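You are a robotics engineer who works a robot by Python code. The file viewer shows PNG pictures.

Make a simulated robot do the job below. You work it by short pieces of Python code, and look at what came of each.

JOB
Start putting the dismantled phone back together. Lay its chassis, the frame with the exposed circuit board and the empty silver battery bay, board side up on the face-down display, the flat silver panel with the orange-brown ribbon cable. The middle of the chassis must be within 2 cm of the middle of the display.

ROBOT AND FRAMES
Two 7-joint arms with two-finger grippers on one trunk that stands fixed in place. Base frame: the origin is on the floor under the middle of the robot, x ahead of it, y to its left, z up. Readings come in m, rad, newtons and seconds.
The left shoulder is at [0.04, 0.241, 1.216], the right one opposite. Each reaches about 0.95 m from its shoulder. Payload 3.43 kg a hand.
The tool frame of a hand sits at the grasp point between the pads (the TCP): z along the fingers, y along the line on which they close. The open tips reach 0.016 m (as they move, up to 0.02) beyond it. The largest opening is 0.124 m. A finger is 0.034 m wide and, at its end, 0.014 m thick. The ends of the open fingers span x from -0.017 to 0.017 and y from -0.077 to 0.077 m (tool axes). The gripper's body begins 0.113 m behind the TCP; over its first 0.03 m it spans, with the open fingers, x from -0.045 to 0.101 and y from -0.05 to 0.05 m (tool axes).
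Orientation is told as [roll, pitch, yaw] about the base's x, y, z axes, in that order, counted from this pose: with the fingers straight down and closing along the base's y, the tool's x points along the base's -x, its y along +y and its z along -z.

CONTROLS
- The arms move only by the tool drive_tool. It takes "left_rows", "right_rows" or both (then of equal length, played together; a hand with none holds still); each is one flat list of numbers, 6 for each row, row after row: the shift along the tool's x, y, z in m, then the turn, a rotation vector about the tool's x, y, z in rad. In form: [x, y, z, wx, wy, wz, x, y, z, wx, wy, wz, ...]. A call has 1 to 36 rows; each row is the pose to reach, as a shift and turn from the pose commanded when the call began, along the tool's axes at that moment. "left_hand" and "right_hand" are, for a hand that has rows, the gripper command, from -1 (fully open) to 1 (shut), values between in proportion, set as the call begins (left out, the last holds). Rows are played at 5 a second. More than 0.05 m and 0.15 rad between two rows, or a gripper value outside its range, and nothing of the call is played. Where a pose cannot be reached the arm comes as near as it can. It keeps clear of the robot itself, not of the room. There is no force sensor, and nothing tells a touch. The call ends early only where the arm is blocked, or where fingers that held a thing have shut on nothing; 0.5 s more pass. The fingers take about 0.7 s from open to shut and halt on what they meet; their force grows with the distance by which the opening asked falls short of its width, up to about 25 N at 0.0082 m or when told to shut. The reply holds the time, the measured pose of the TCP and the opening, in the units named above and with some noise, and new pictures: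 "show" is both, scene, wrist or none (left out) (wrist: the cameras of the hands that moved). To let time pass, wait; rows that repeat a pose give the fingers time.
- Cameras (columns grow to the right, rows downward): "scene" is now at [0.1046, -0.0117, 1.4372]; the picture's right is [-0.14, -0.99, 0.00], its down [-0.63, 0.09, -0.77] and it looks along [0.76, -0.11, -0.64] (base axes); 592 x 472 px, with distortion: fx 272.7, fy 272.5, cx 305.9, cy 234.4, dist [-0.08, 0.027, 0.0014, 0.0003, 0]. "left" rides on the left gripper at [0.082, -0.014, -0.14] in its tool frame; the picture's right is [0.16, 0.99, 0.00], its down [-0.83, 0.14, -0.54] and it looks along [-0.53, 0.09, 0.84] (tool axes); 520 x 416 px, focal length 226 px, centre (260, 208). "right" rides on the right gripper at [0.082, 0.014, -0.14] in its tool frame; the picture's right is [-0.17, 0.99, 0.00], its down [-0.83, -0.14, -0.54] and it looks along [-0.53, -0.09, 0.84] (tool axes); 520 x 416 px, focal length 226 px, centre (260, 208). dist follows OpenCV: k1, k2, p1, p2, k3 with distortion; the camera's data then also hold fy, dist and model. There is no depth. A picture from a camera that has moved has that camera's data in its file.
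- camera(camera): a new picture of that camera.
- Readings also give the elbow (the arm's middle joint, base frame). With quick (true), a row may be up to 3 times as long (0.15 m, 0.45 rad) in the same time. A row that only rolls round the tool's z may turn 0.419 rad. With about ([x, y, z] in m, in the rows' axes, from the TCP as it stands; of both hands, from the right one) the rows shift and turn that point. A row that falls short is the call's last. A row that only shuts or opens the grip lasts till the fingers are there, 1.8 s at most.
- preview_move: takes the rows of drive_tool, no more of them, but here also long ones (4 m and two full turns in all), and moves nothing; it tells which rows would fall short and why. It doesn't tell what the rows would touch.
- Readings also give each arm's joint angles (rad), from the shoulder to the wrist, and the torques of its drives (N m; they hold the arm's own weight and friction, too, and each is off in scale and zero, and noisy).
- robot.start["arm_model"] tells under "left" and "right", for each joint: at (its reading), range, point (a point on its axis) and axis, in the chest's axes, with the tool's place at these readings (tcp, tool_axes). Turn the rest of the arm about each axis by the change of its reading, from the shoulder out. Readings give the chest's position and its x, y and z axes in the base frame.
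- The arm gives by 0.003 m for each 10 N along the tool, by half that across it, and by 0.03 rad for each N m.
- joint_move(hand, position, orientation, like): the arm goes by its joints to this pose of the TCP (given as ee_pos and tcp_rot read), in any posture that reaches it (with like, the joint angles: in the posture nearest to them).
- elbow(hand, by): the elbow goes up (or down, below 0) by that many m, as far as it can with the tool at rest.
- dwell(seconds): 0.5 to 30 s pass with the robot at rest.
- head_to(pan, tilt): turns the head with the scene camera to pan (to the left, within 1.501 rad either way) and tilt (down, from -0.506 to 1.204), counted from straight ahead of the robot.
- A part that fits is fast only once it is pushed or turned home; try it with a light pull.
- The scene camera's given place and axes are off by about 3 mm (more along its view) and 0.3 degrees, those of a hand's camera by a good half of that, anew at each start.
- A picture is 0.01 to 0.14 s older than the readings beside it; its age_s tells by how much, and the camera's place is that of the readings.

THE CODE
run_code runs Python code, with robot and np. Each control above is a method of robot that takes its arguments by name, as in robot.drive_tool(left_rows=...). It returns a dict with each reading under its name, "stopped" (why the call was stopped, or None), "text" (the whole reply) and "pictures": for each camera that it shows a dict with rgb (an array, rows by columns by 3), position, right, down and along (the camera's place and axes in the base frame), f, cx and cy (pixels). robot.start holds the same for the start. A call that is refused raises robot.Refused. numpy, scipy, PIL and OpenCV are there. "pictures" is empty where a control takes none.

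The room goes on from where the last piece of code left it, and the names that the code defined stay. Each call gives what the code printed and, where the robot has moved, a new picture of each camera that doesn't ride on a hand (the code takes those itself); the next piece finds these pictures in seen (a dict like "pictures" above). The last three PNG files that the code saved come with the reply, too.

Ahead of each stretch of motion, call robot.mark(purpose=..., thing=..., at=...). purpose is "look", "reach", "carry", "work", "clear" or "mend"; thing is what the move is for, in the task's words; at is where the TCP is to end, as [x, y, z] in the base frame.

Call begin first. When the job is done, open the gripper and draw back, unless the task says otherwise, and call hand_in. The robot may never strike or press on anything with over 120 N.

Request:
begin()

```text
The code runs in /workdir/runs/start0.
clock: 0.0
left_ee_pos: [0.5661, 0.2005, 1.0036]
left_tcp_rot: [0.0, 0.001, 0.002]
left_opening: 0.124
left_joint angles: [1.452, 0.665, -1.306, 1.614, 2.262, -2.203, 1.709]
left_joint torques: [20.87, 1.86, 8.58, 0.19, 0.36, 0.19, 0.2]
left_elbow: [0.3457, 0.4449, 1.1862]
right_ee_pos: [0.5009, -0.2542, 1.0172]
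right_tcp_rot: [0.0, 0.0, 0.0]
right_opening: 0.124
right_joint angles: [1.485, 0.897, -1.326, 1.885, 2.342, -2.187, 1.752]
right_joint torques: [26.27, 0.85, 11.32, -0.77, -0.04, -0.26, 0.08]
right_elbow: [0.2922, -0.5088, 1.2015]
chest position: [0.0001, 0.0001, 1.2157]
chest axes: [[1.0, 0.0, 0.0], [0.0, 1.0, 0.0], [0.0, 0.0, 1.0]]
head pan, tilt: [-0.138, 0.689]
at 0 s; pictures: scene
```

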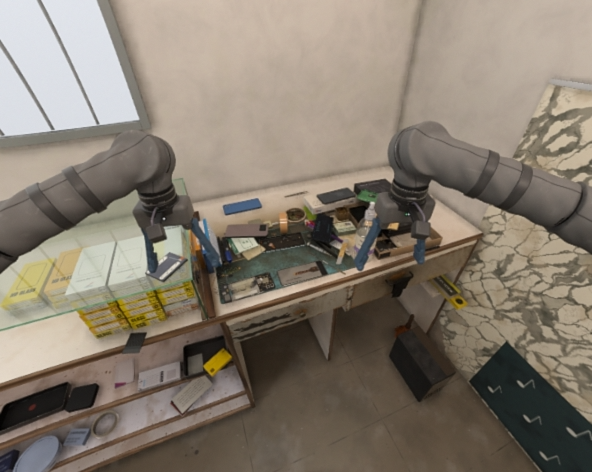

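```python
from PIL import Image
import cv2
print(robot.start.keys())
print(robot.start['arm_model'])
def sv(p,name,scale=2,box=None):
    im=Image.fromarray(p['rgb'])
    if box: im=im.crop(box)
    im=im.resize((int(im.width*scale),int(im.height*scale)),Image.LANCZOS); im.save(name)
s=robot.camera(camera='scene'); print(s['text'])
ps=s['pictures']['scene']
print({k:v for k,v in ps.items() if k!='rgb'})
sv(ps,'s.png',5,(190,160,450,330))
pl=robot.camera(camera='left')['pictures']['left'];pr=robot.camera(camera='right')['pictures']['right']
sv(pl,'l.png',2.5);sv(pr,'r.png',2.5)
for p in (pl,pr): print({k:v for k,v in p.items() if k!='rgb'})
```

```text
dict_keys(['stopped', 'text', 'clock', 'left_ee_pos', 'left_tcp_rot', 'left_opening', 'left_joint angles', 'left_joint torques', 'left_elbow', 'right_ee_pos', 'right_tcp_rot', 'right_opening', 'right_joint angles', 'right_joint torques', 'right_elbow', 'chest position', 'chest axes', 'head pan, tilt', 'pictures', 'arm_model'])
{'left': {'at': [1.45142, 0.66427, -1.30533, 1.61495, 2.26212, -2.20313, 1.7092], 'range': [[-1.15192, 2.96706], [-0.40143, 2.56563], [-2.56563, 2.56563], [0.03491, 2.51327], [-2.86234, 2.86234], [-2.86234, 2.86234], [-3.00197, 3.00197]], 'point': [[0.04, 0.1683, 0.0], [0.04, 0.2412, 0.0], [0.1259, 0.309, -0.0103], [0.3458, 0.4433, -0.0284], [0.4335, 0.3778, -0.0105], [0.5662, 0.1999, 0.0333], [0.5663, 0.1999, -0.0217]], 'axis': [[0.0, -1.0, 0.0], [0.1191, 0.0, 0.9929], [-0.7817, -0.6165, 0.0938], [0.0457, -0.2065, -0.9774], [-0.5868, 0.7863, -0.1935], [-0.8581, 0.1187, 0.4996], [-0.0006, 0.0002, 1.0]], 'slides': [False, False, False, False, False, False, False], 'tcp': [0.5664, 0.1999, -0.2117], 'tool_axes': [[-1.0, -0.0009, -0.0006], [-0.0009, 1.0, -0.0002], [0.0006, -0.0002, -1.0]]}, 'right': {'at':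 [1.48545, 0.89675, -1.32715, 1.88565, 2.34258, -2.1862, 1.75144], 'range': [[-1.15192, 2.96706], [-0.40143, 2.56563], [-2.56563, 2.56563], [0.03491, 2.51327], [-2.86234, 2.86234], [-2.86234, 2.86234], [-3.00197, 3.00197]], 'point': [[0.04, -0.1684, 0.0], [0.04, -0.2413, 0.0], [0.1083, -0.3271, -0.0058], [0.292, -0.5085, -0.014], [0.3761, -0.4388, 0.0057], [0.4994, -0.2538, 0.0472], [0.4995, -0.2537, -0.0078]], 'axis': [[0.0, -1.0, 0.0], [-0.0853, 0.0, -0.9964], [0.6218, -0.7813, -0.0532], [-0.1051, -0.1506, 0.983], [0.5454, 0.8178, 0.1836], [0.8523, 0.1553, -0.4995], [0.0007, 0.0006, -1.0]], 'slides': [False, False, False, False, False, False, False], 'tcp': [0.4996, -0.2536, -0.1978], 'tool_axes': [[-1.0, 0.0007, -0.0007], [0.0007, 1.0, 0.0006], [0.0007, 0.0006, -1.0]]}}
taken
{'position': array([ 0.1046, -0.0117,  1.4372]), 'right': array([-0.1371, -0.9906,  0.    ]), 'down': array([-0.6305,  0.0872, -0.7712]), 'along': array([ 0.764 , -0.1057, -0.6365]), 'f': 272.7, 'cx': 305.9, 'cy': 234.4, 'fy': 272.5, 'dist': array([-0.08  ,  0.027 ,  0.0014,  0.0003,  0.    ]), 'model': 'radial', 'age_s': 0.04}
{'position': array([0.4849, 0.1861, 1.1437]), 'right': array([-1.671e-01,  9.859e-01,  6.000e-04]), 'down': array([0.8296, 0.1403, 0.5405]), 'along': array([ 0.5329,  0.0908, -0.8414]), 'f': 226.4, 'cx': 260.0, 'cy': 208.0, 'age_s': 0.027}
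{'position': array([ 0.4161, -0.2403,  1.1576]), 'right': array([0.1659, 0.9862, 0.0019]), 'down': array([ 0.8304, -0.1407,  0.5389]), 'along': array([ 0.5318, -0.0878, -0.8423]), 'f': 226.4, 'cx': 260.0, 'cy': 208.0, 'age_s': 0.041}
at 0 s; pictures: s.png, l.png, r.png
```

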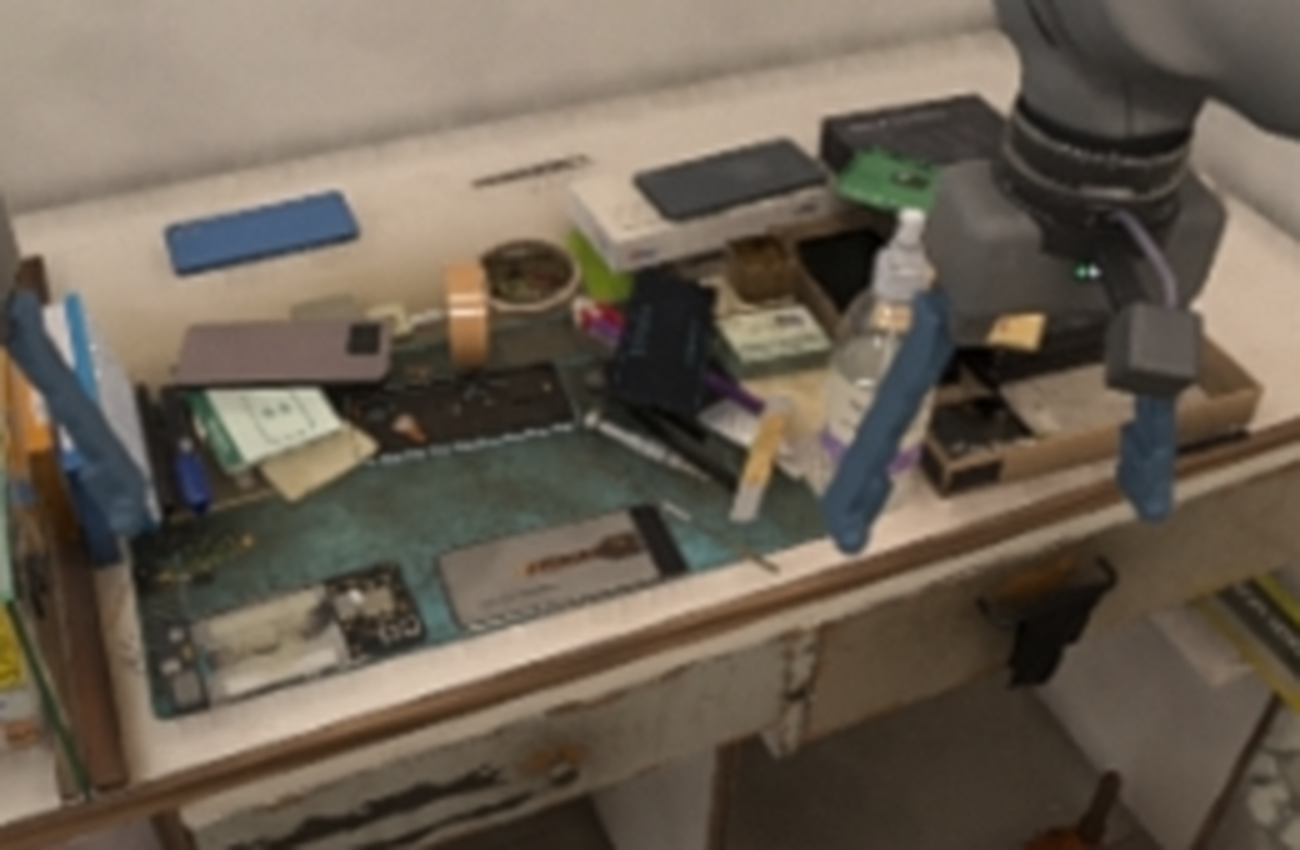

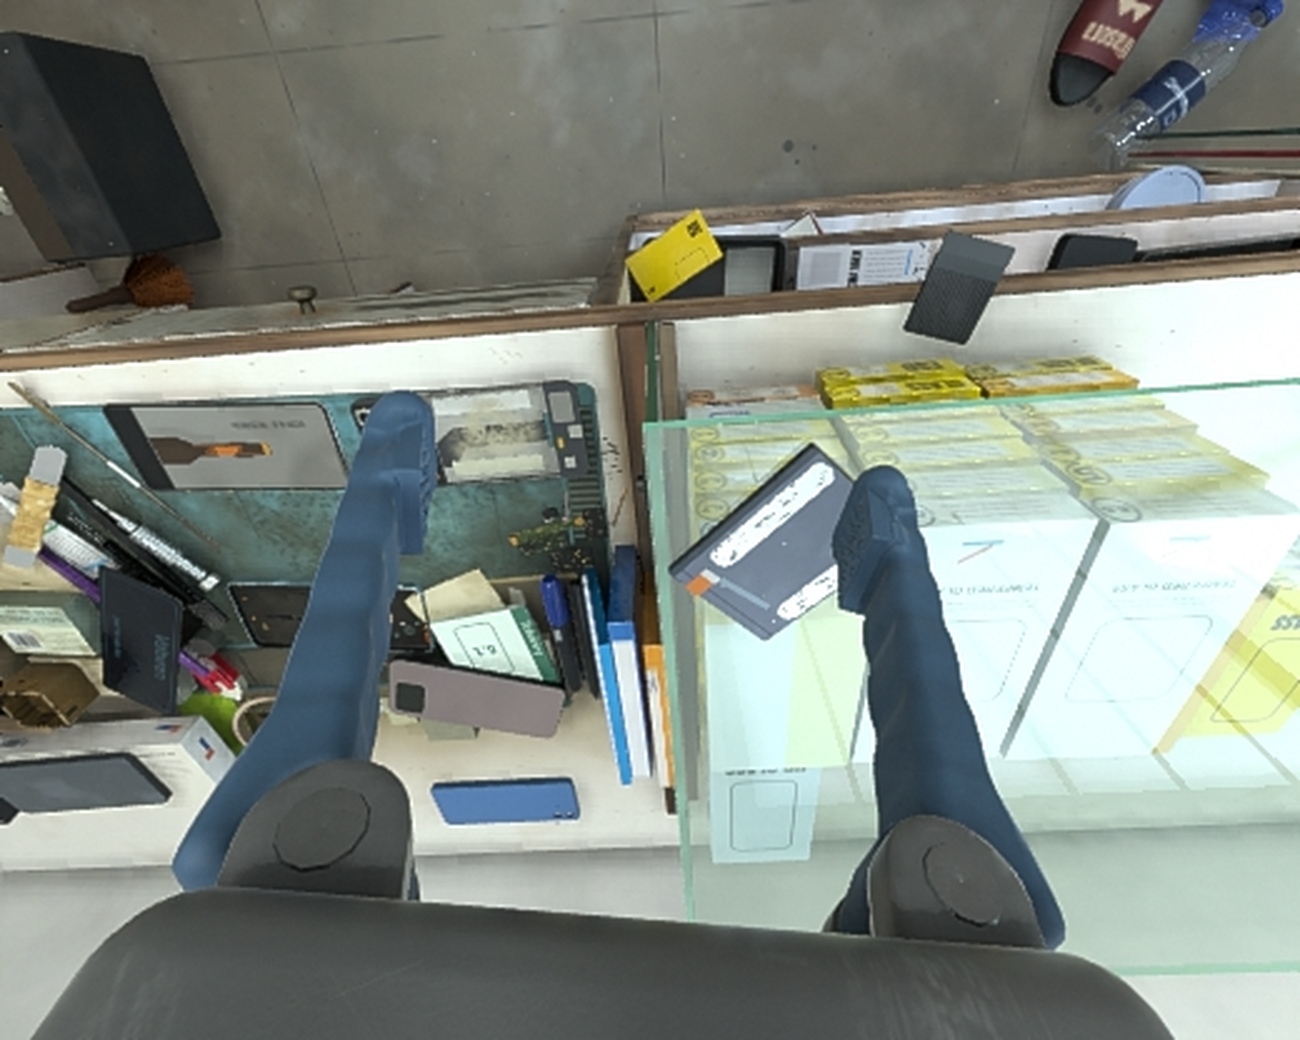

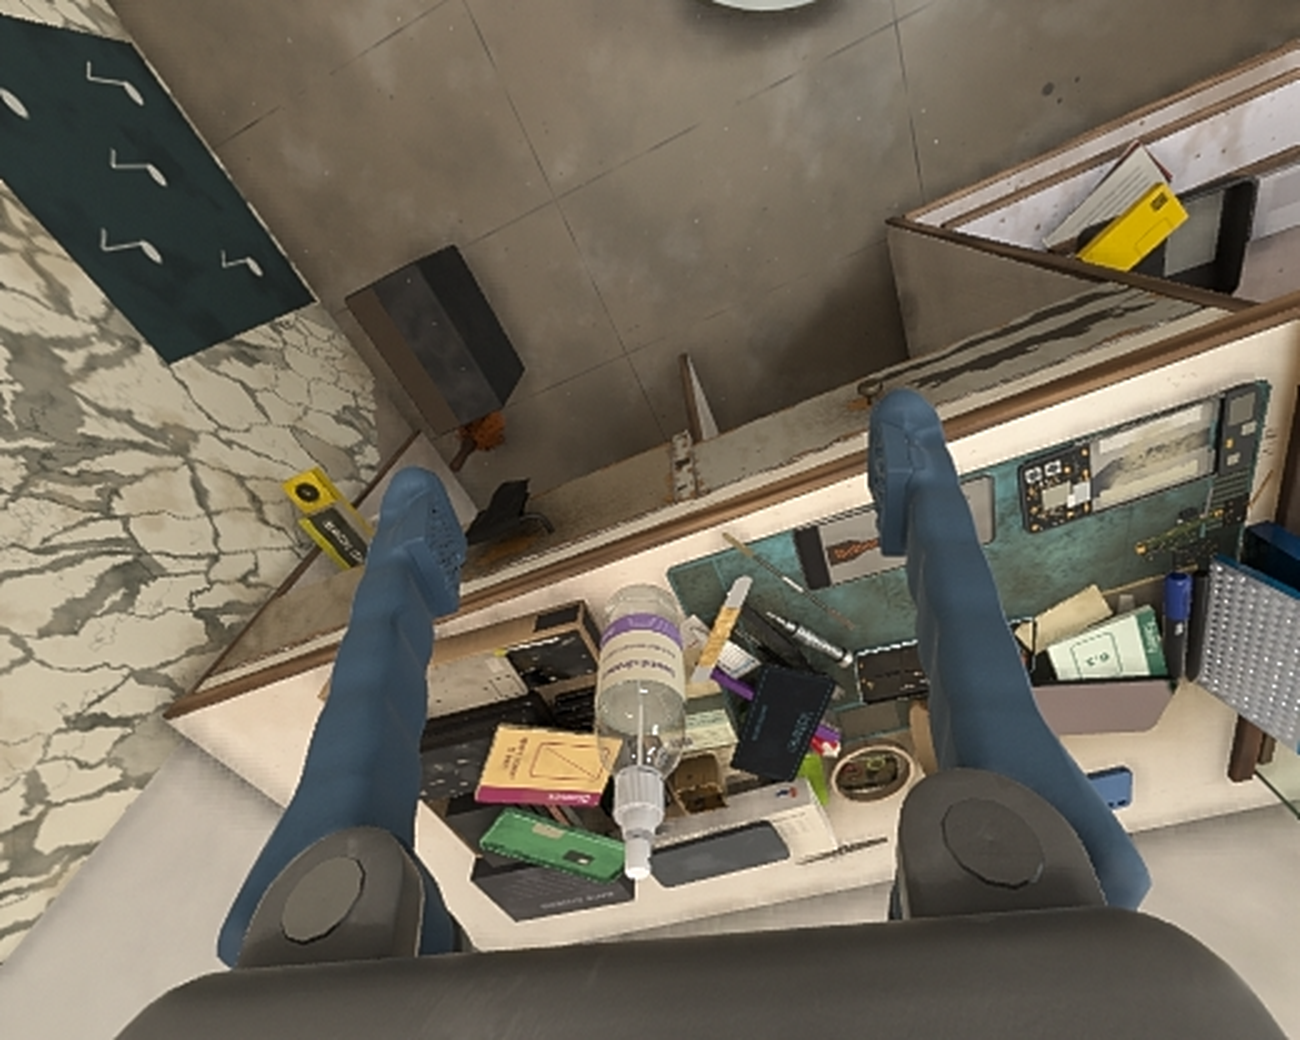

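```python
from PIL import ImageDraw
def zoom(p,name,box,scale,step=10):
    im=Image.fromarray(p['rgb']).crop(box); im=im.resize((im.width*scale,im.height*scale),Image.BICUBIC)
    d=ImageDraw.Draw(im)
    for x in range((box[0]//step+1)*step,box[2],step):
        X=(x-box[0]+.5)*scale; d.line([X,0,X,8],fill='red'); d.text((X+2,8),str(x),fill='red')
    for y in range((box[1]//step+1)*step,box[3],step):
        Y=(y-box[1]+.5)*scale; d.line([0,Y,8,Y],fill='red'); d.text((10,Y-5),str(y),fill='red')
    im.save(name)
def avg(cam,n=6):
    L=[robot.camera(camera=cam)['pictures'][cam] for i in range(n)]
    p=dict(L[0]); p['rgb']=np.mean([q['rgb'] for q in L],0).round().astype(np.uint8)
    for k in ('position','right','down','along'): p[k]=np.mean([q[k] for q in L],0)
    return p
ps=avg('scene');pl=avg('left');pr=avg('right')
zoom(ps,'s.png',(205,245,345,315),10)
zoom(pl,'l.png',(30,135,260,225),6)
zoom(pr,'r.png',(305,135,520,250),6)
```

```text
at 0 s; pictures: s.png, l.png, r.png
```

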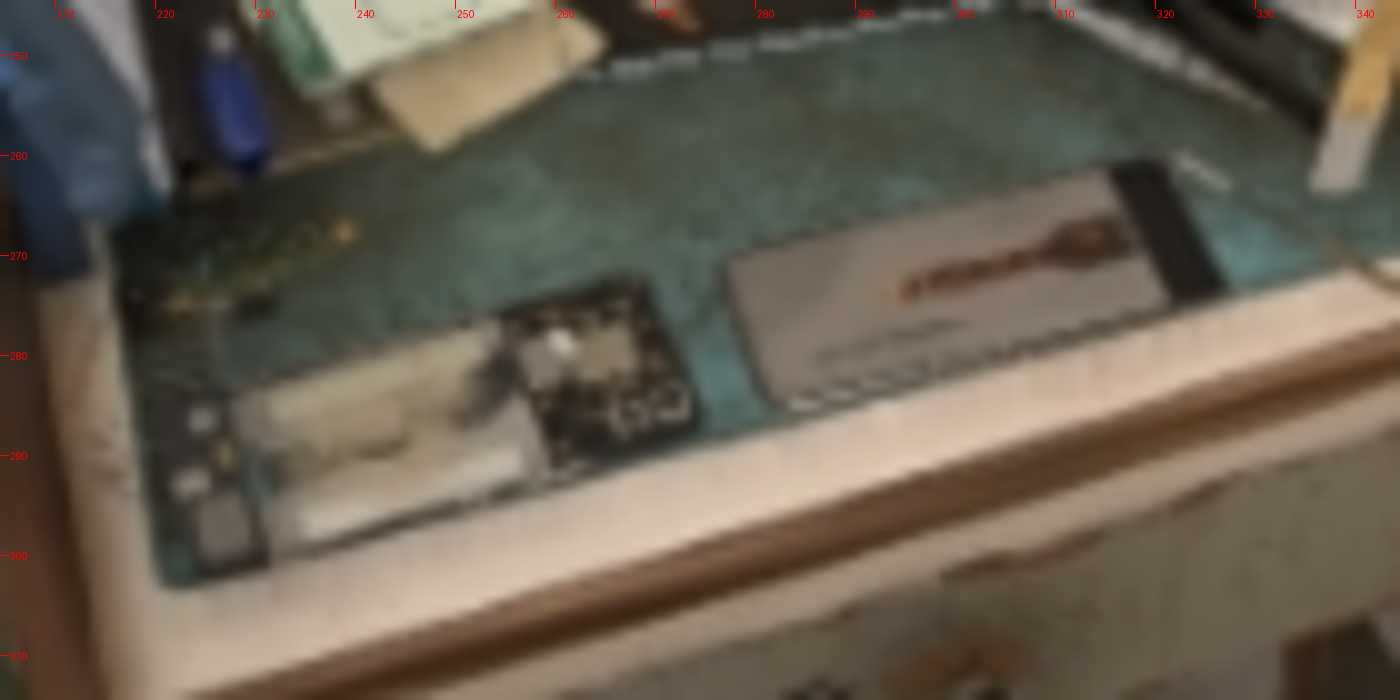

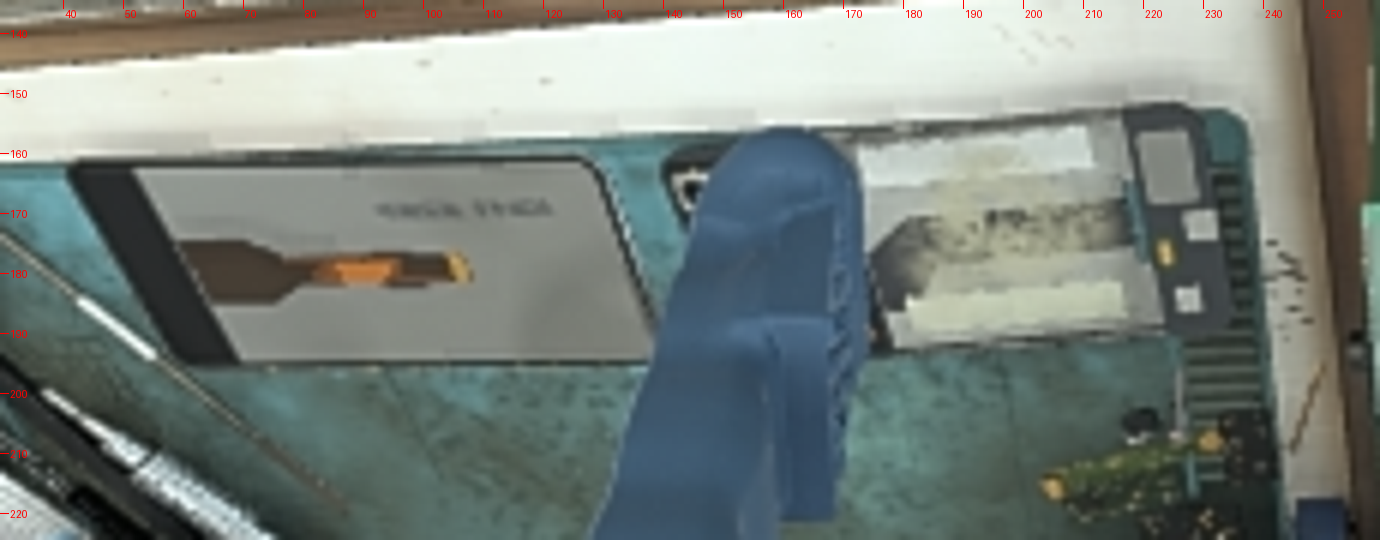

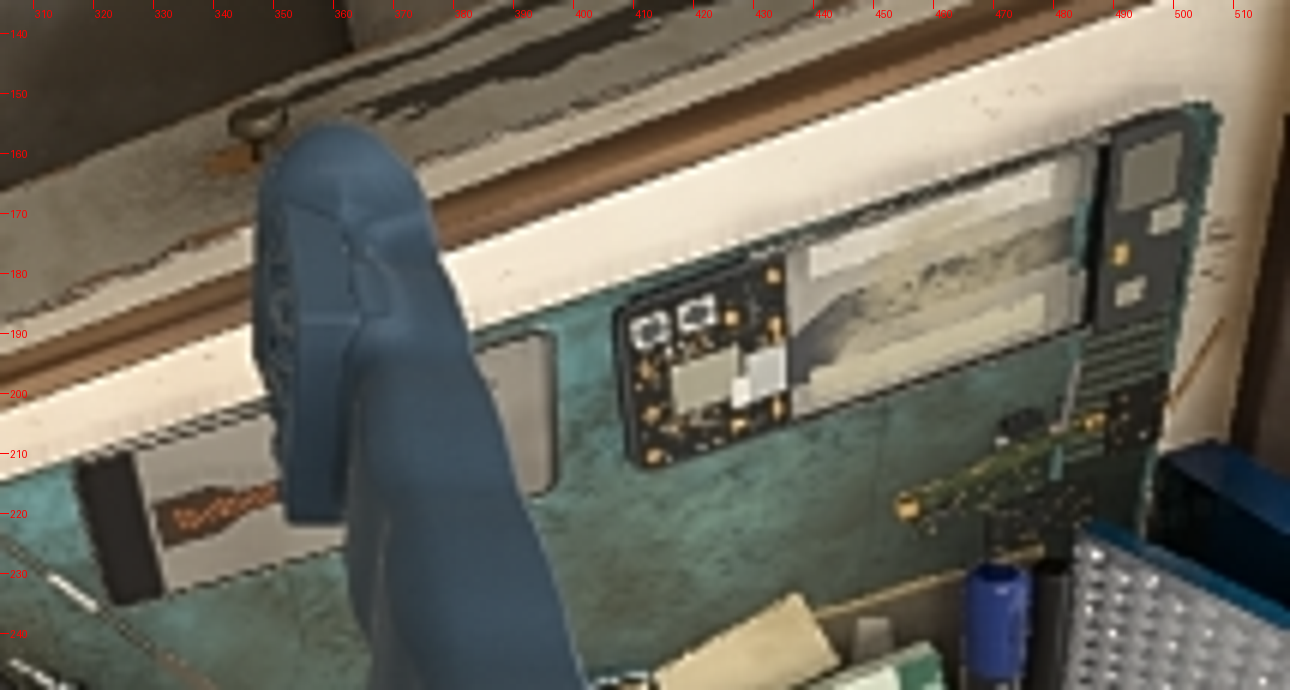

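```python
def ray(p,u,v):
    if 'dist' in p and p['dist'] is not None:
        K=np.array([[p['f'],0,p['cx']],[0,p.get('fy',p['f']),p['cy']],[0,0,1]])
        x,y=cv2.undistortPoints(np.array([[[u,v]]],float),K,np.array(p['dist']))[0,0]
    else: x,y=(u-p['cx'])/p['f'],(v-p['cy'])/p['f']
    d=p['along']+x*p['right']+y*p['down']; return np.array(p['position']),d/np.linalg.norm(d)
def proj(p,P):
    P=np.asarray(P,float); D=P-p['position']; z=D@p['along']; x=D@p['right']/z; y=D@p['down']/z
    if 'dist' in p and p['dist'] is not None:
        k1,k2,p1,p2,k3=p['dist']; r=x*x+y*y; c=1+k1*r+k2*r*r+k3*r**3
        x,y=x*c+2*p1*x*y+p2*(r+2*x*x), y*c+p1*(r+2*y*y)+2*p2*x*y
    return np.stack([p['cx']+p['f']*x,p['cy']+p.get('fy',p['f'])*y],-1)
def tri(obs):
    A=np.zeros((3,3));b=np.zeros(3)
    for p,u,v in obs:
        o,d=ray(p,u,v);M=np.eye(3)-np.outer(d,d);A+=M;b+=M@o
    P=np.linalg.solve(A,b)
    return P.round(4),[ (proj(p,P)-[u,v]).round(1) for p,u,v in obs]
def onz(p,u,v,z):
    o,d=ray(p,u,v); return (o+d*(z-o[2])/d[2]).round(4)
S=lambda x,y:(ps,205+x/10-.5,245+y/10-.5)
L=lambda x,y:(pl,30+x/6-.5,135+y/6-.5)
R=lambda x,y:(pr,305+x/6-.5,135+y/6-.5)
F={'gold':[S(224,456),L(1165,252),R(1121,253)],'sq1':[S(204,418),L(1188,299),R(1130,291)],'sq2':[S(190,485),L(1201,225),R(1166,217)],'spk':[S(224,527),L(1167,167),R(1150,170)],
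'flexend':[S(344,231),L(1053,486),R(906,508)],'flexend2':[S(178,305),L(1211,440),R(1093,420)],
'disp near strip':[S(1172,303),L(131,168),R(133,452)],'disp far strip':[S(1104,172),L(241,360),R(165,592)],'ribbon end':[S(893,292),L(460,267)],
'paper corner':[S(435,153),R(795,594)]}
for k,o in F.items(): print(k,*tri(o))
def ortho(p,z,x0,x1,y0,y1,res=0.0005,grid=0.02):
    xs=np.arange(x1,x0,-res);ys=np.arange(y1,y0,-res)
    X,Y=np.meshgrid(xs,ys,indexing='ij');P=np.stack([X,Y,np.full_like(X,z)],-1)
    uv=proj(p,P).astype(np.float32)
    im=Image.fromarray(cv2.remap(p['rgb'],uv[...,0],uv[...,1],cv2.INTER_CUBIC));d=ImageDraw.Draw(im)
    for x in np.arange(np.ceil(x0/grid)*grid,x1,grid):
        r=(x1-x)/res;d.line([0,r,8,r],fill='red');d.text((10,r-5),'%.2f'%x,fill='red')
    for y in np.arange(np.ceil(y0/grid)*grid,y1,grid):
        c=(y1-y)/res;d.line([c,0,c,8],fill='red');d.text((c-10,10),'%.2f'%y,fill='red')
    return im
```

```text
gold [0.6622 0.153  0.777 ] [array([0.9, 0.4]), array([ 1. , -0.1]), array([1.1, 0.9])]
sq1 [0.6768 0.1607 0.7773] [array([0.8, 0.6]), array([0.7, 0.2]), array([1.2, 1. ])]
sq2 [0.6521 0.1626 0.7766] [array([0.9, 0.5]), array([ 1., -0.]), array([1.2, 1. ])]
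spk [0.6351 0.1513 0.7769] [array([0.8, 0.3]), array([ 1. , -0.4]), array([0.9, 1.1])]
flexend [0.7584 0.1221 0.7706] [array([0.8, 0.6]), array([0.6, 0.6]), array([1. , 0.6])]
flexend2 [0.7302 0.1732 0.7718] [array([1.2, 0.7]), array([1.1, 0.5]), array([1.5, 0.9])]
disp near strip [ 0.6896 -0.1459  0.7707] [array([0.4, 0.6]), array([0.1, 0.3]), array([0.7, 0.8])]
disp far strip [ 0.7541 -0.1344  0.7686] [array([0.5, 0.5]), array([0.2, 0.6]), array([0.6, 0.3])]
ribbon end [ 0.703  -0.0547  0.7771] [array([-0.1,  0.2]), array([-0.2,  0.4])]
paper corner [0.7972 0.0956 0.7664] [array([0.1, 0.5]), array([0.3, 0.8])]
at 0 s; pictures: none, as the robot has not moved
```

```python
for k,o in F.items(): print(k,*tri([(p,u+.5,v+.5) for p,u,v in o]))
def fix(p):
    p=dict(p); p['cx']-=.5; p['cy']-=.5; return p
ps,pl,pr=fix(ps),fix(pl),fix(pr)
for p,n in ((ps,'s'),(pl,'l'),(pr,'r')): ortho(p,0.773,0.54,0.86,-0.24,0.30,0.0004).save(n+'.png')
```

```text
gold [0.6627 0.1532 0.7763] [array([ 0.4, -0.1]), array([ 0.6, -0.5]), array([0.3, 0.4])]
sq1 [0.6773 0.1609 0.7766] [array([0.2, 0.2]), array([ 0.3, -0.2]), array([0.4, 0.6])]
sq2 [0.6526 0.1628 0.7759] [array([ 0.4, -0. ]), array([ 0.6, -0.4]), array([0.3, 0.5])]
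spk [0.6356 0.1515 0.7762] [array([ 0.3, -0.2]), array([ 0.6, -0.8]), array([0.1, 0.7])]
flexend [0.759  0.1223 0.77  ] [array([0.3, 0.1]), array([0.2, 0.2]), array([0.3, 0.1])]
flexend2 [0.7308 0.1734 0.7712] [array([0.7, 0.2]), array([0.7, 0.1]), array([0.7, 0.5])]
disp near strip [ 0.6901 -0.1461  0.77  ] [array([-0.1,  0.1]), array([-0.1, -0.1]), array([0. , 0.3])]
disp far strip [ 0.7547 -0.1345  0.7679] [array([-0.,  0.]), array([-0.1,  0.2]), array([-0. , -0.1])]
ribbon end [ 0.7061 -0.0567  0.7721] [array([-0., -0.]), array([0., 0.])]
paper corner [0.7941 0.0937 0.769 ] [array([-0.,  0.]), array([0. , 0.1])]
at 0 s; pictures: s.png, l.png, r.png
```

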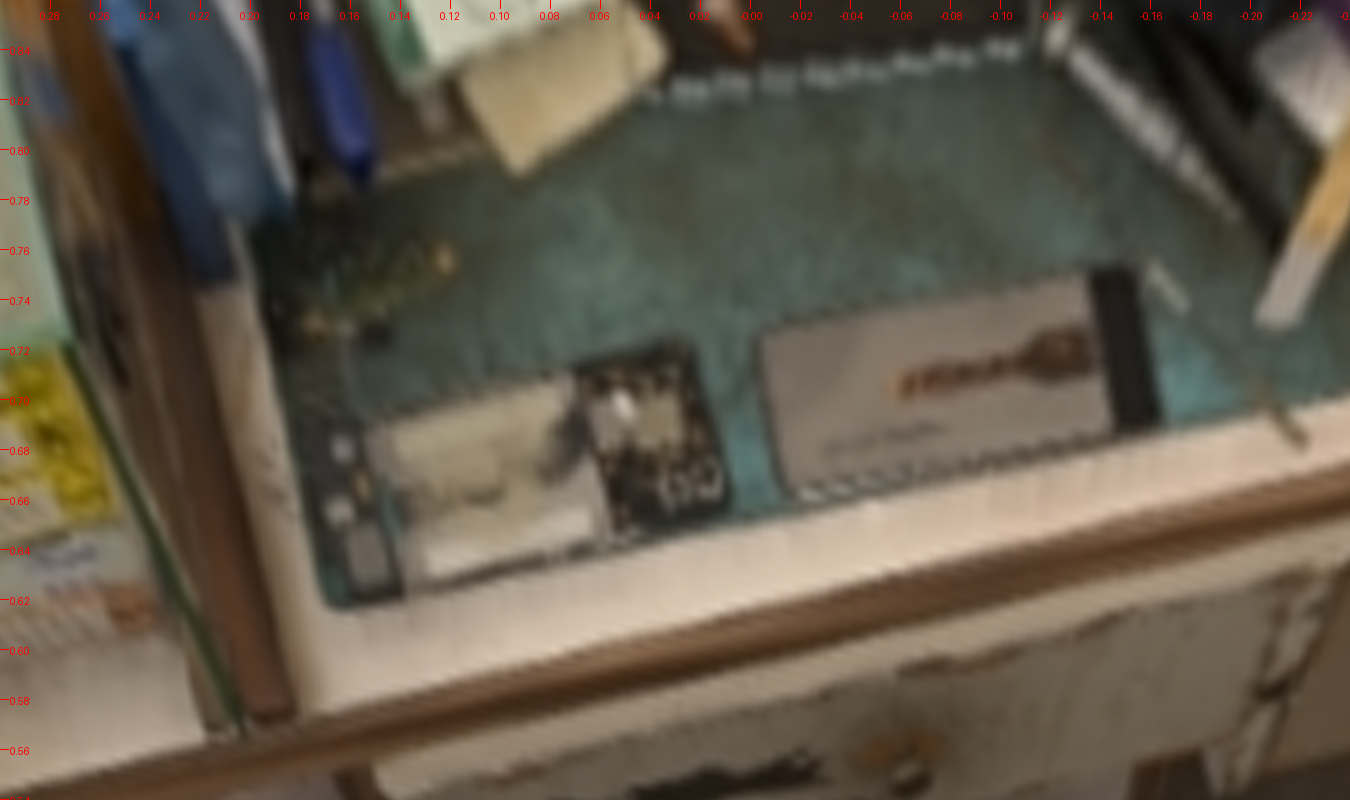

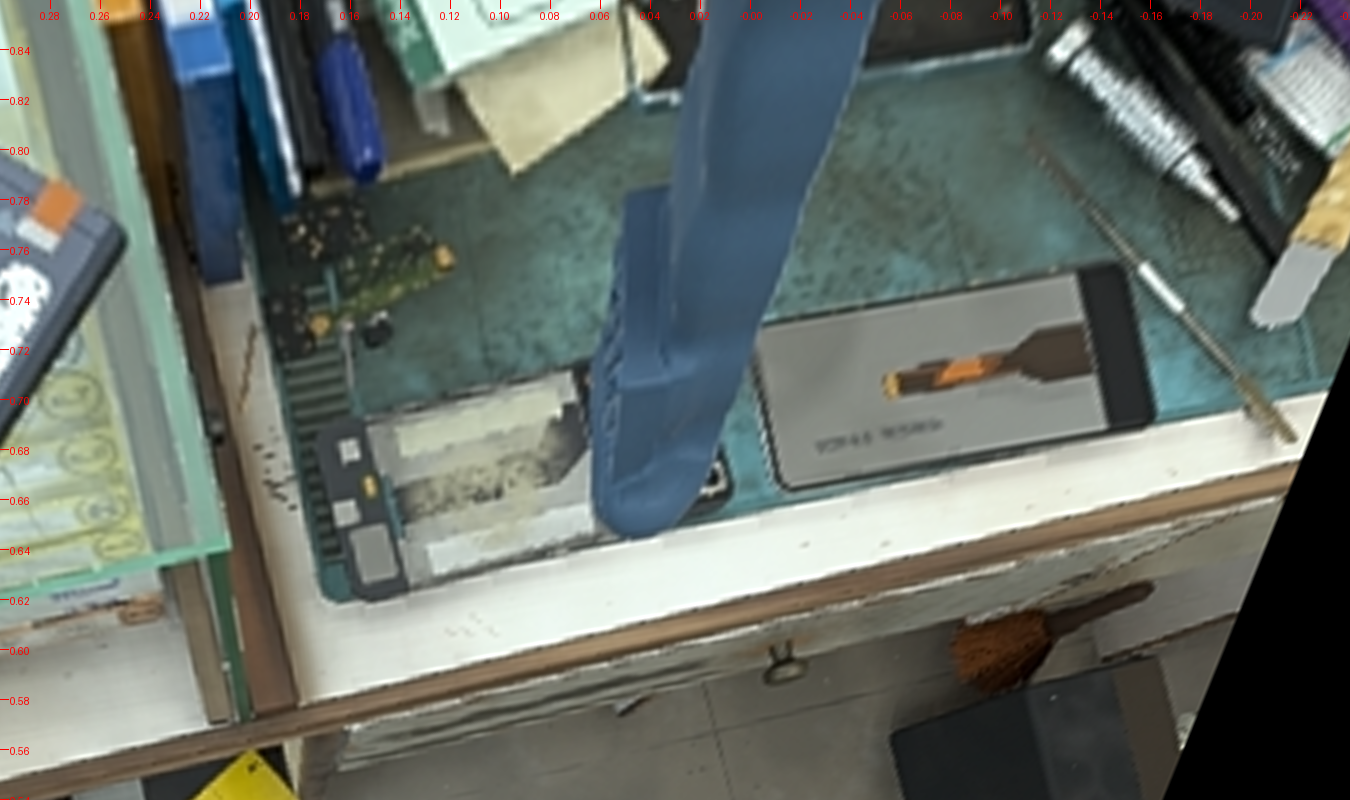

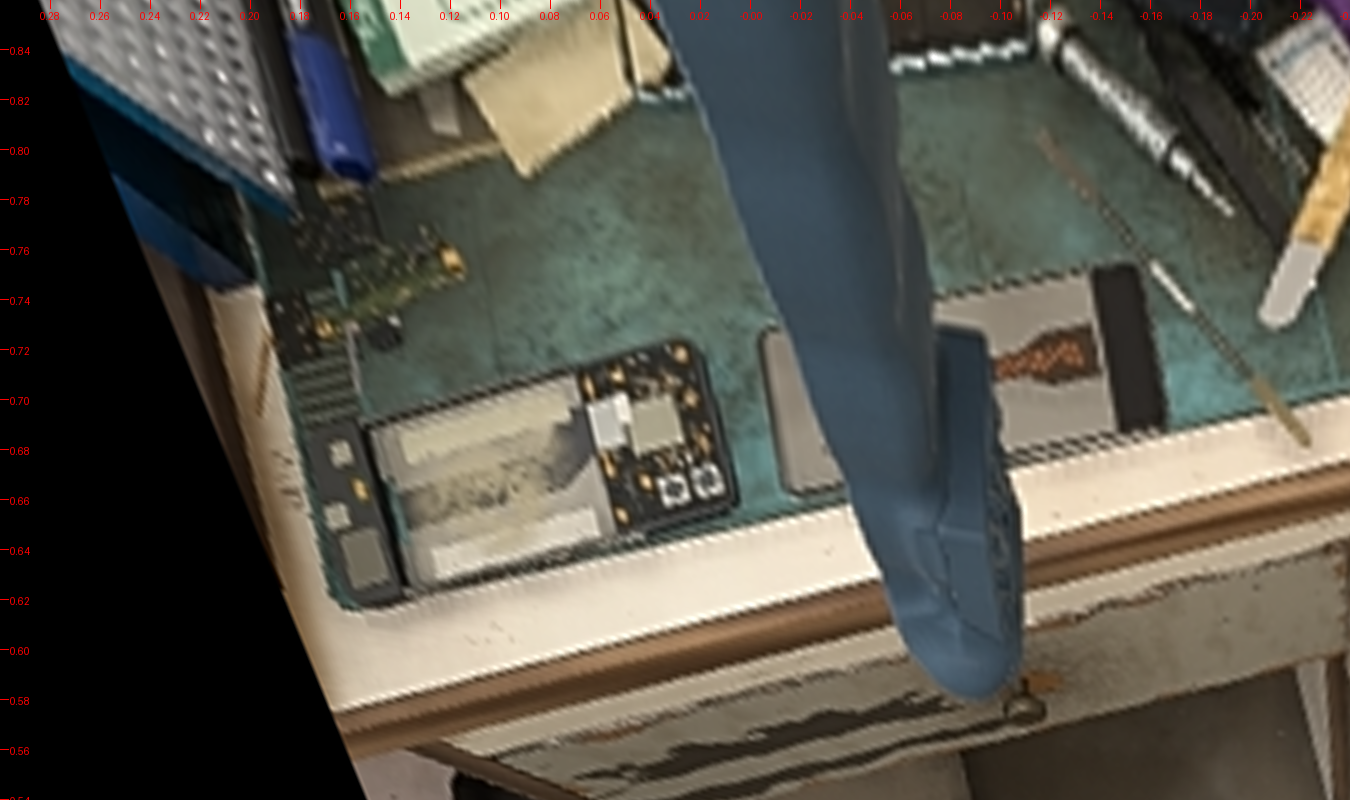

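```python
from scipy.spatial.transform import Rotation as Rot, Slerp
R0=np.diag([-1.,1,-1])
def rpy2R(r): return Rot.from_euler('xyz',r).as_matrix()@R0
def R2rpy(Rm): return Rot.from_matrix(Rm@R0).as_euler('xyz')
def toolR(ang,theta,phi,camright=True):
    # ang: direction of the part's width axis; theta: wrist leans left; phi: wrist leans to the robot
    ang,theta,phi=np.radians([ang,theta,phi])
    u=np.array([np.cos(ang),np.sin(ang),0]);v=np.array([-np.sin(ang),np.cos(ang),0])
    B=rpy2R([0,0,ang+(np.pi/2 if camright else -np.pi/2)])
    return Rot.from_rotvec(-phi*v).as_matrix()@Rot.from_rotvec(-theta*u).as_matrix()@B
def rel(p0,Ra,p1,Rb): return list(Ra.T@(np.array(p1)-p0))+list(Rot.from_matrix(Ra.T@Rb).as_rotvec())
st=robot.start
pL=np.array(st['left_ee_pos']);RL=rpy2R(st['left_tcp_rot']);pR=np.array(st['right_ee_pos']);RR=rpy2R(st['right_tcp_rot'])
def uv(ang): a=np.radians(ang); return np.array([np.cos(a),np.sin(a),0]),np.array([-np.sin(a),np.cos(a),0])
C=np.array([0.673,0.090,0.789]);D=np.array([0.7095,-0.083,0.793])
for cr,a,th in ((True,0.03,15),(False,0,0)):
  for phi in (0,4,7):
    R1=toolR(13.6,th,0,cr);R2=toolR(10,th,phi,cr)
    p1=C+a*uv(13.6)[1];p2=D+a*uv(10)[1]
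    rows=rel(pL,RL,p1+[-.02,0,.18],R1)+rel(pL,RL,p1,R1)+rel(pL,RL,p1+[0,0,.04],R1)+rel(pL,RL,p2+[0,0,.04],R2)+rel(pL,RL,p2,R2)
    print(cr,phi,np.linalg.norm(p2-0.245*R2[:,2]-[0.04,0.2412,1.2157]).round(4),robot.preview_move(left_rows=rows)['text'])
zoom(ps,'s.png',(120,110,250,330),5)
zoom(ps,'r.png',(340,110,470,280),6)
```

```text
True 0 0.7179 left hand would fall short: row 4, 5 (row 4: the arm is stretched; short by 0.009 m and 0.0 rad; no clear posture reaches the last pose from here; it does with the tool turned by [0.087, -0.506, 0.14] rad about the base axes)
True 4 0.7042 left hand would fall short: row 5 (row 5: the arm is stretched; short by 0.007 m and 0.0 rad; no clear posture reaches the last pose from here; it does with the tool turned by [0.07, -0.506, 0.14] rad about the base axes)
True 7 0.6943 every row is in reach
False 0 0.7648 left hand would fall short: row 4, 5 (row 4: the arm is stretched; short by 0.099 m and 0.035 rad; no clear posture reaches the last pose from here)
False 4 0.7515 left hand would fall short: row 4, 5 (row 4: the arm is stretched; short by 0.086 m and 0.035 rad; no clear posture reaches the last pose from here; it does with the tool turned by [-0.297, -0.436, -0.035] rad about the base axes)
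False 7 0.7419 left hand would fall short: row 4, 5 (row 4: the arm is stretched; short by 0.072 m and 0.052 rad; no clear posture reaches the last pose from here; it does with the tool turned by [-0.297, -0.436, -0.052] rad about the base axes)
at 0 s; pictures: scene, s.png, r.png
```

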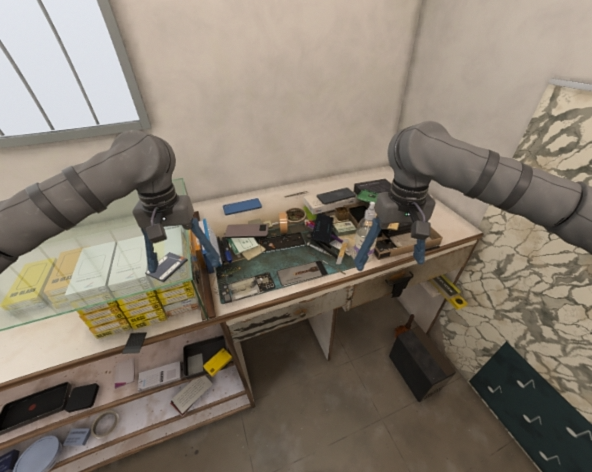

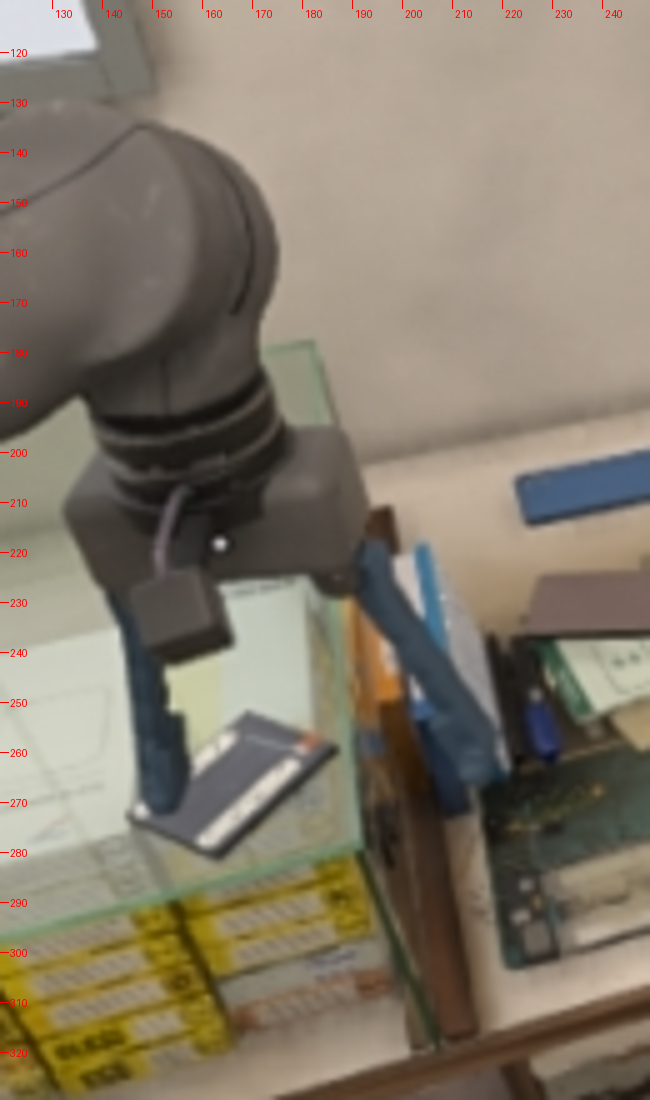

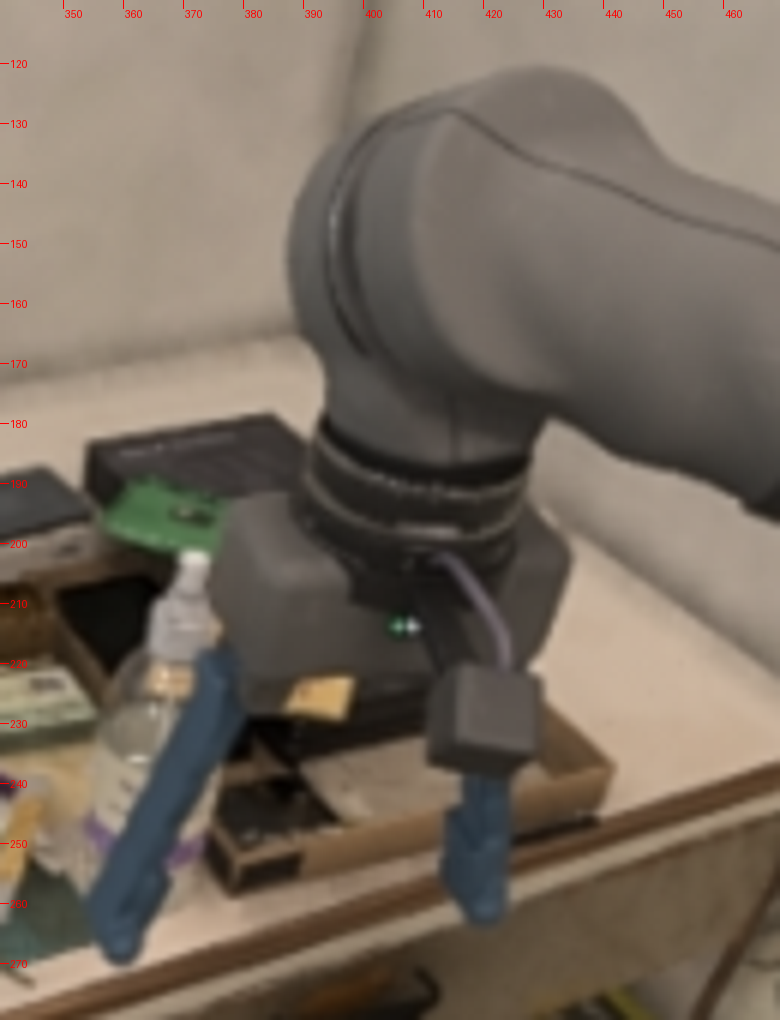

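```python
S2=lambda x,y:(ps,120+x/5-.5,110+y/5-.5)
L0=lambda x,y:(pl,x/2.5-.5,y/2.5-.5)
Rr0=lambda x,y:(pr,x/2.5-.5,y/2.5-.5)
for k,o in {'glass top corner':[S2(364,845),L0(643,423)],'glass bottom':[S2(440,1048),L0(647,321)],'box corner':[S2(337,748),L0(670,571)],'box c2':[S2(216,857),L0(812,444)],'box c3':[S2(248,712),L0(768,640)],
  'mat corner':[S(160,590),L(1245,108),R(1218,100)],'rail':[S2(477,1036),L0(616,325)],'bottle top':[(ps,340+195/6-.5,110+556/6-.5),Rr0(637,873)]}.items(): print(k,*tri(o))
for z in (0.94,): print(onz(*S2(316,342),z),onz(*L0(688,920),z),onz(*L0(643,423),z))
zoom(pl,'l.png',(60,140,440,390),3,20)
def overlay(p,Ps,name,box,scale,lines=None):
    im=Image.fromarray(p['rgb']).crop(box); im=im.resize((im.width*scale,im.height*scale),Image.BICUBIC); d=ImageDraw.Draw(im)
    for poly in Ps:
        q=(proj(p,np.array(poly))-box[:2]+.5)*scale
        if len(q)==1: d.ellipse([q[0,0]-2,q[0,1]-2,q[0,0]+2,q[0,1]+2],fill='red')
        else: d.line([tuple(x) for x in q],fill='red')
    im.save(name)
def rect(p0,Rm,x0,x1,y0,y1,z): return [p0+Rm@np.array(q) for q in ([x0,y0,z],[x1,y0,z],[x1,y1,z],[x0,y1,z],[x0,y0,z])]
def circ(p0,Rm,r,z): return [p0+Rm@np.array([r*np.cos(t),r*np.sin(t),z]) for t in np.linspace(0,2*np.pi,30)]
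Ps=[]
for p0,Rm in ((pL,RL),(pR,RR)):
    Ps+=[rect(p0,Rm,-.045,.045,-.05,.05,-.143),circ(p0,Rm,.035,-.185),circ(p0,Rm,.05,-.245),rect(p0,Rm,-.017,.017,.062,.077,.016),rect(p0,Rm,-.017,.017,-.062,-.077,.016)]
overlay(ps,Ps,'s.png',(100,110,470,290),4)
```

```text
glass top corner [0.5688 0.1984 0.9431] [array([ 0.3, -0.2]), array([ 0.7, -0.4])]
glass bottom [0.5715 0.2014 0.7688] [array([ 0.8, -0.6]), array([ 1.4, -0.6])]
box corner [0.6291 0.22   0.9526] [array([ 0.3, -0.3]), array([ 0.7, -0.6])]
box c2 [0.5639 0.2639 0.9492] [array([ 1.1, -0.2]), array([ 2.6, -0.1])]
box c3 [0.6579 0.2706 0.9567] [array([ 0.2, -0.2]), array([ 0.6, -0.2])]
mat corner [0.6191 0.1706 0.7688] [array([0.3, 0.2]), array([0.2, 0.1]), array([0.4, 0.3])]
rail [0.5776 0.1818 0.7679] [array([ 0.6, -0.5]), array([ 1.2, -0.6])]
bottle top [ 0.7643 -0.3063  0.9892] [array([-0.,  0.]), array([-0. ,  0.1])]
[1.1096 0.3347 0.94  ] [0.9762 0.2997 0.94  ] [0.5706 0.198  0.94  ]
at 0 s; pictures: l.png, s.png
```

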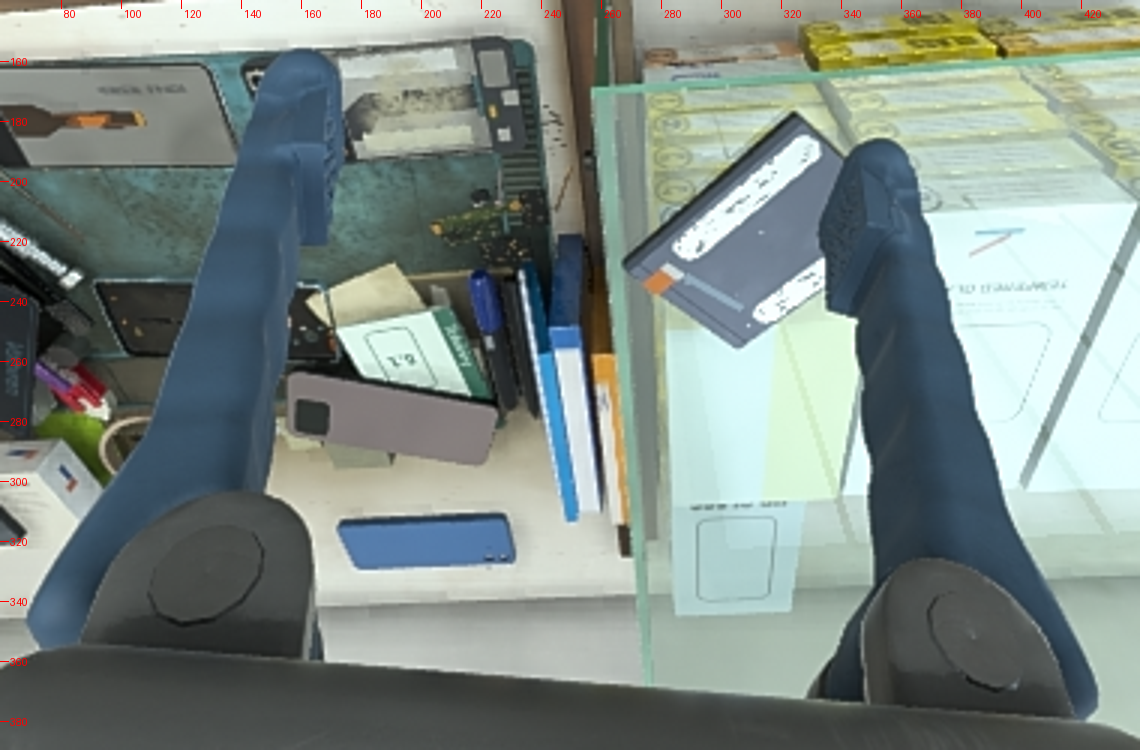

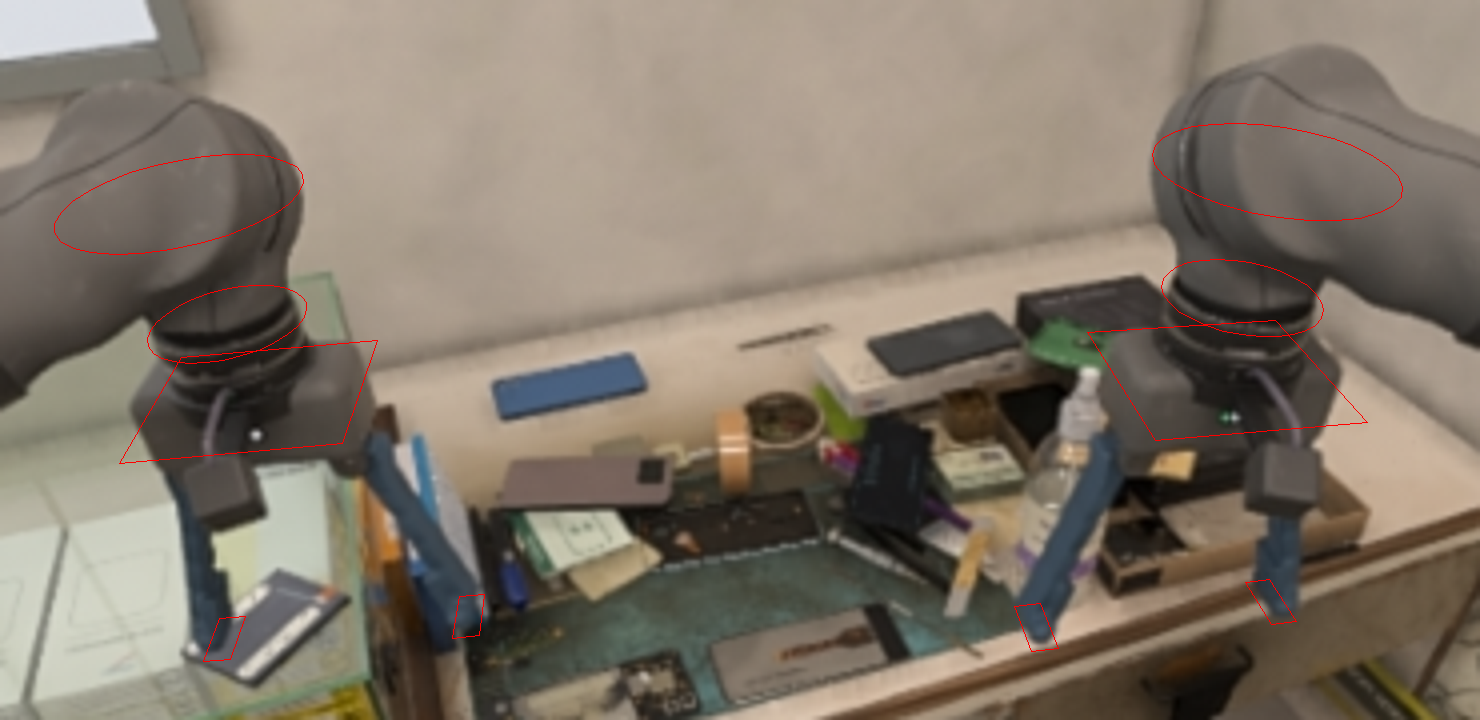

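```python
def plane_view(p,O,ex,ey,x0,x1,y0,y1,res,grid=0.01):
    xs=np.arange(x0,x1,res);ys=np.arange(y0,y1,res);X,Y=np.meshgrid(xs,ys)
    P=O+X[...,None]*ex+Y[...,None]*ey;q=proj(p,P).astype(np.float32)
    im=Image.fromarray(cv2.remap(p['rgb'],q[...,0],q[...,1],cv2.INTER_CUBIC));d=ImageDraw.Draw(im)
    for x in np.arange(np.ceil(x0/grid)*grid,x1,grid):
        c=(x-x0)/res;d.line([c,0,c,8],fill='red');d.text((c-10,10),'%.0f'%(x*1000),fill='red')
        for y in np.arange(np.ceil(y0/grid)*grid,y1,grid):
            r=(y-y0)/res; d.point((c,r),fill='red');d.point((c+1,r),fill='red');d.point((c,r+1),fill='red')
    for y in np.arange(np.ceil(y0/grid)*grid,y1,grid):
        r=(y-y0)/res;d.line([0,r,8,r],fill='red');d.text((10,r-5),'%.0f'%(y*1000),fill='red')
    return im
def hcat(ims):
    W=sum(i.width for i in ims);H=max(i.height for i in ims);o=Image.new('RGB',(W,H));x=0
    for i in ims:o.paste(i,(x,0));x+=i.width
    return o
def gam(p,g=.6):
    p=dict(p);p['rgb']=(255*(p['rgb']/255.)**g).astype(np.uint8);return p
hcat([plane_view(gam(pl),pL+RL[:,1]*.062,RL[:,0],RL[:,2],-.03,.03,-.05,.03,.0001),plane_view(gam(pr),pR-RR[:,1]*.062,RR[:,0],RR[:,2],-.03,.03,-.05,.03,.0001)]).save('l.png')
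zoom(gam(pl),'a.png',(320,175,390,260),9);zoom(gam(pr),'b.png',(130,175,200,260),9)
hcat([Image.open('a.png'),Image.open('b.png')]).save('r.png')
```

```text
at 0 s; pictures: a.png, b.png, r.png
```

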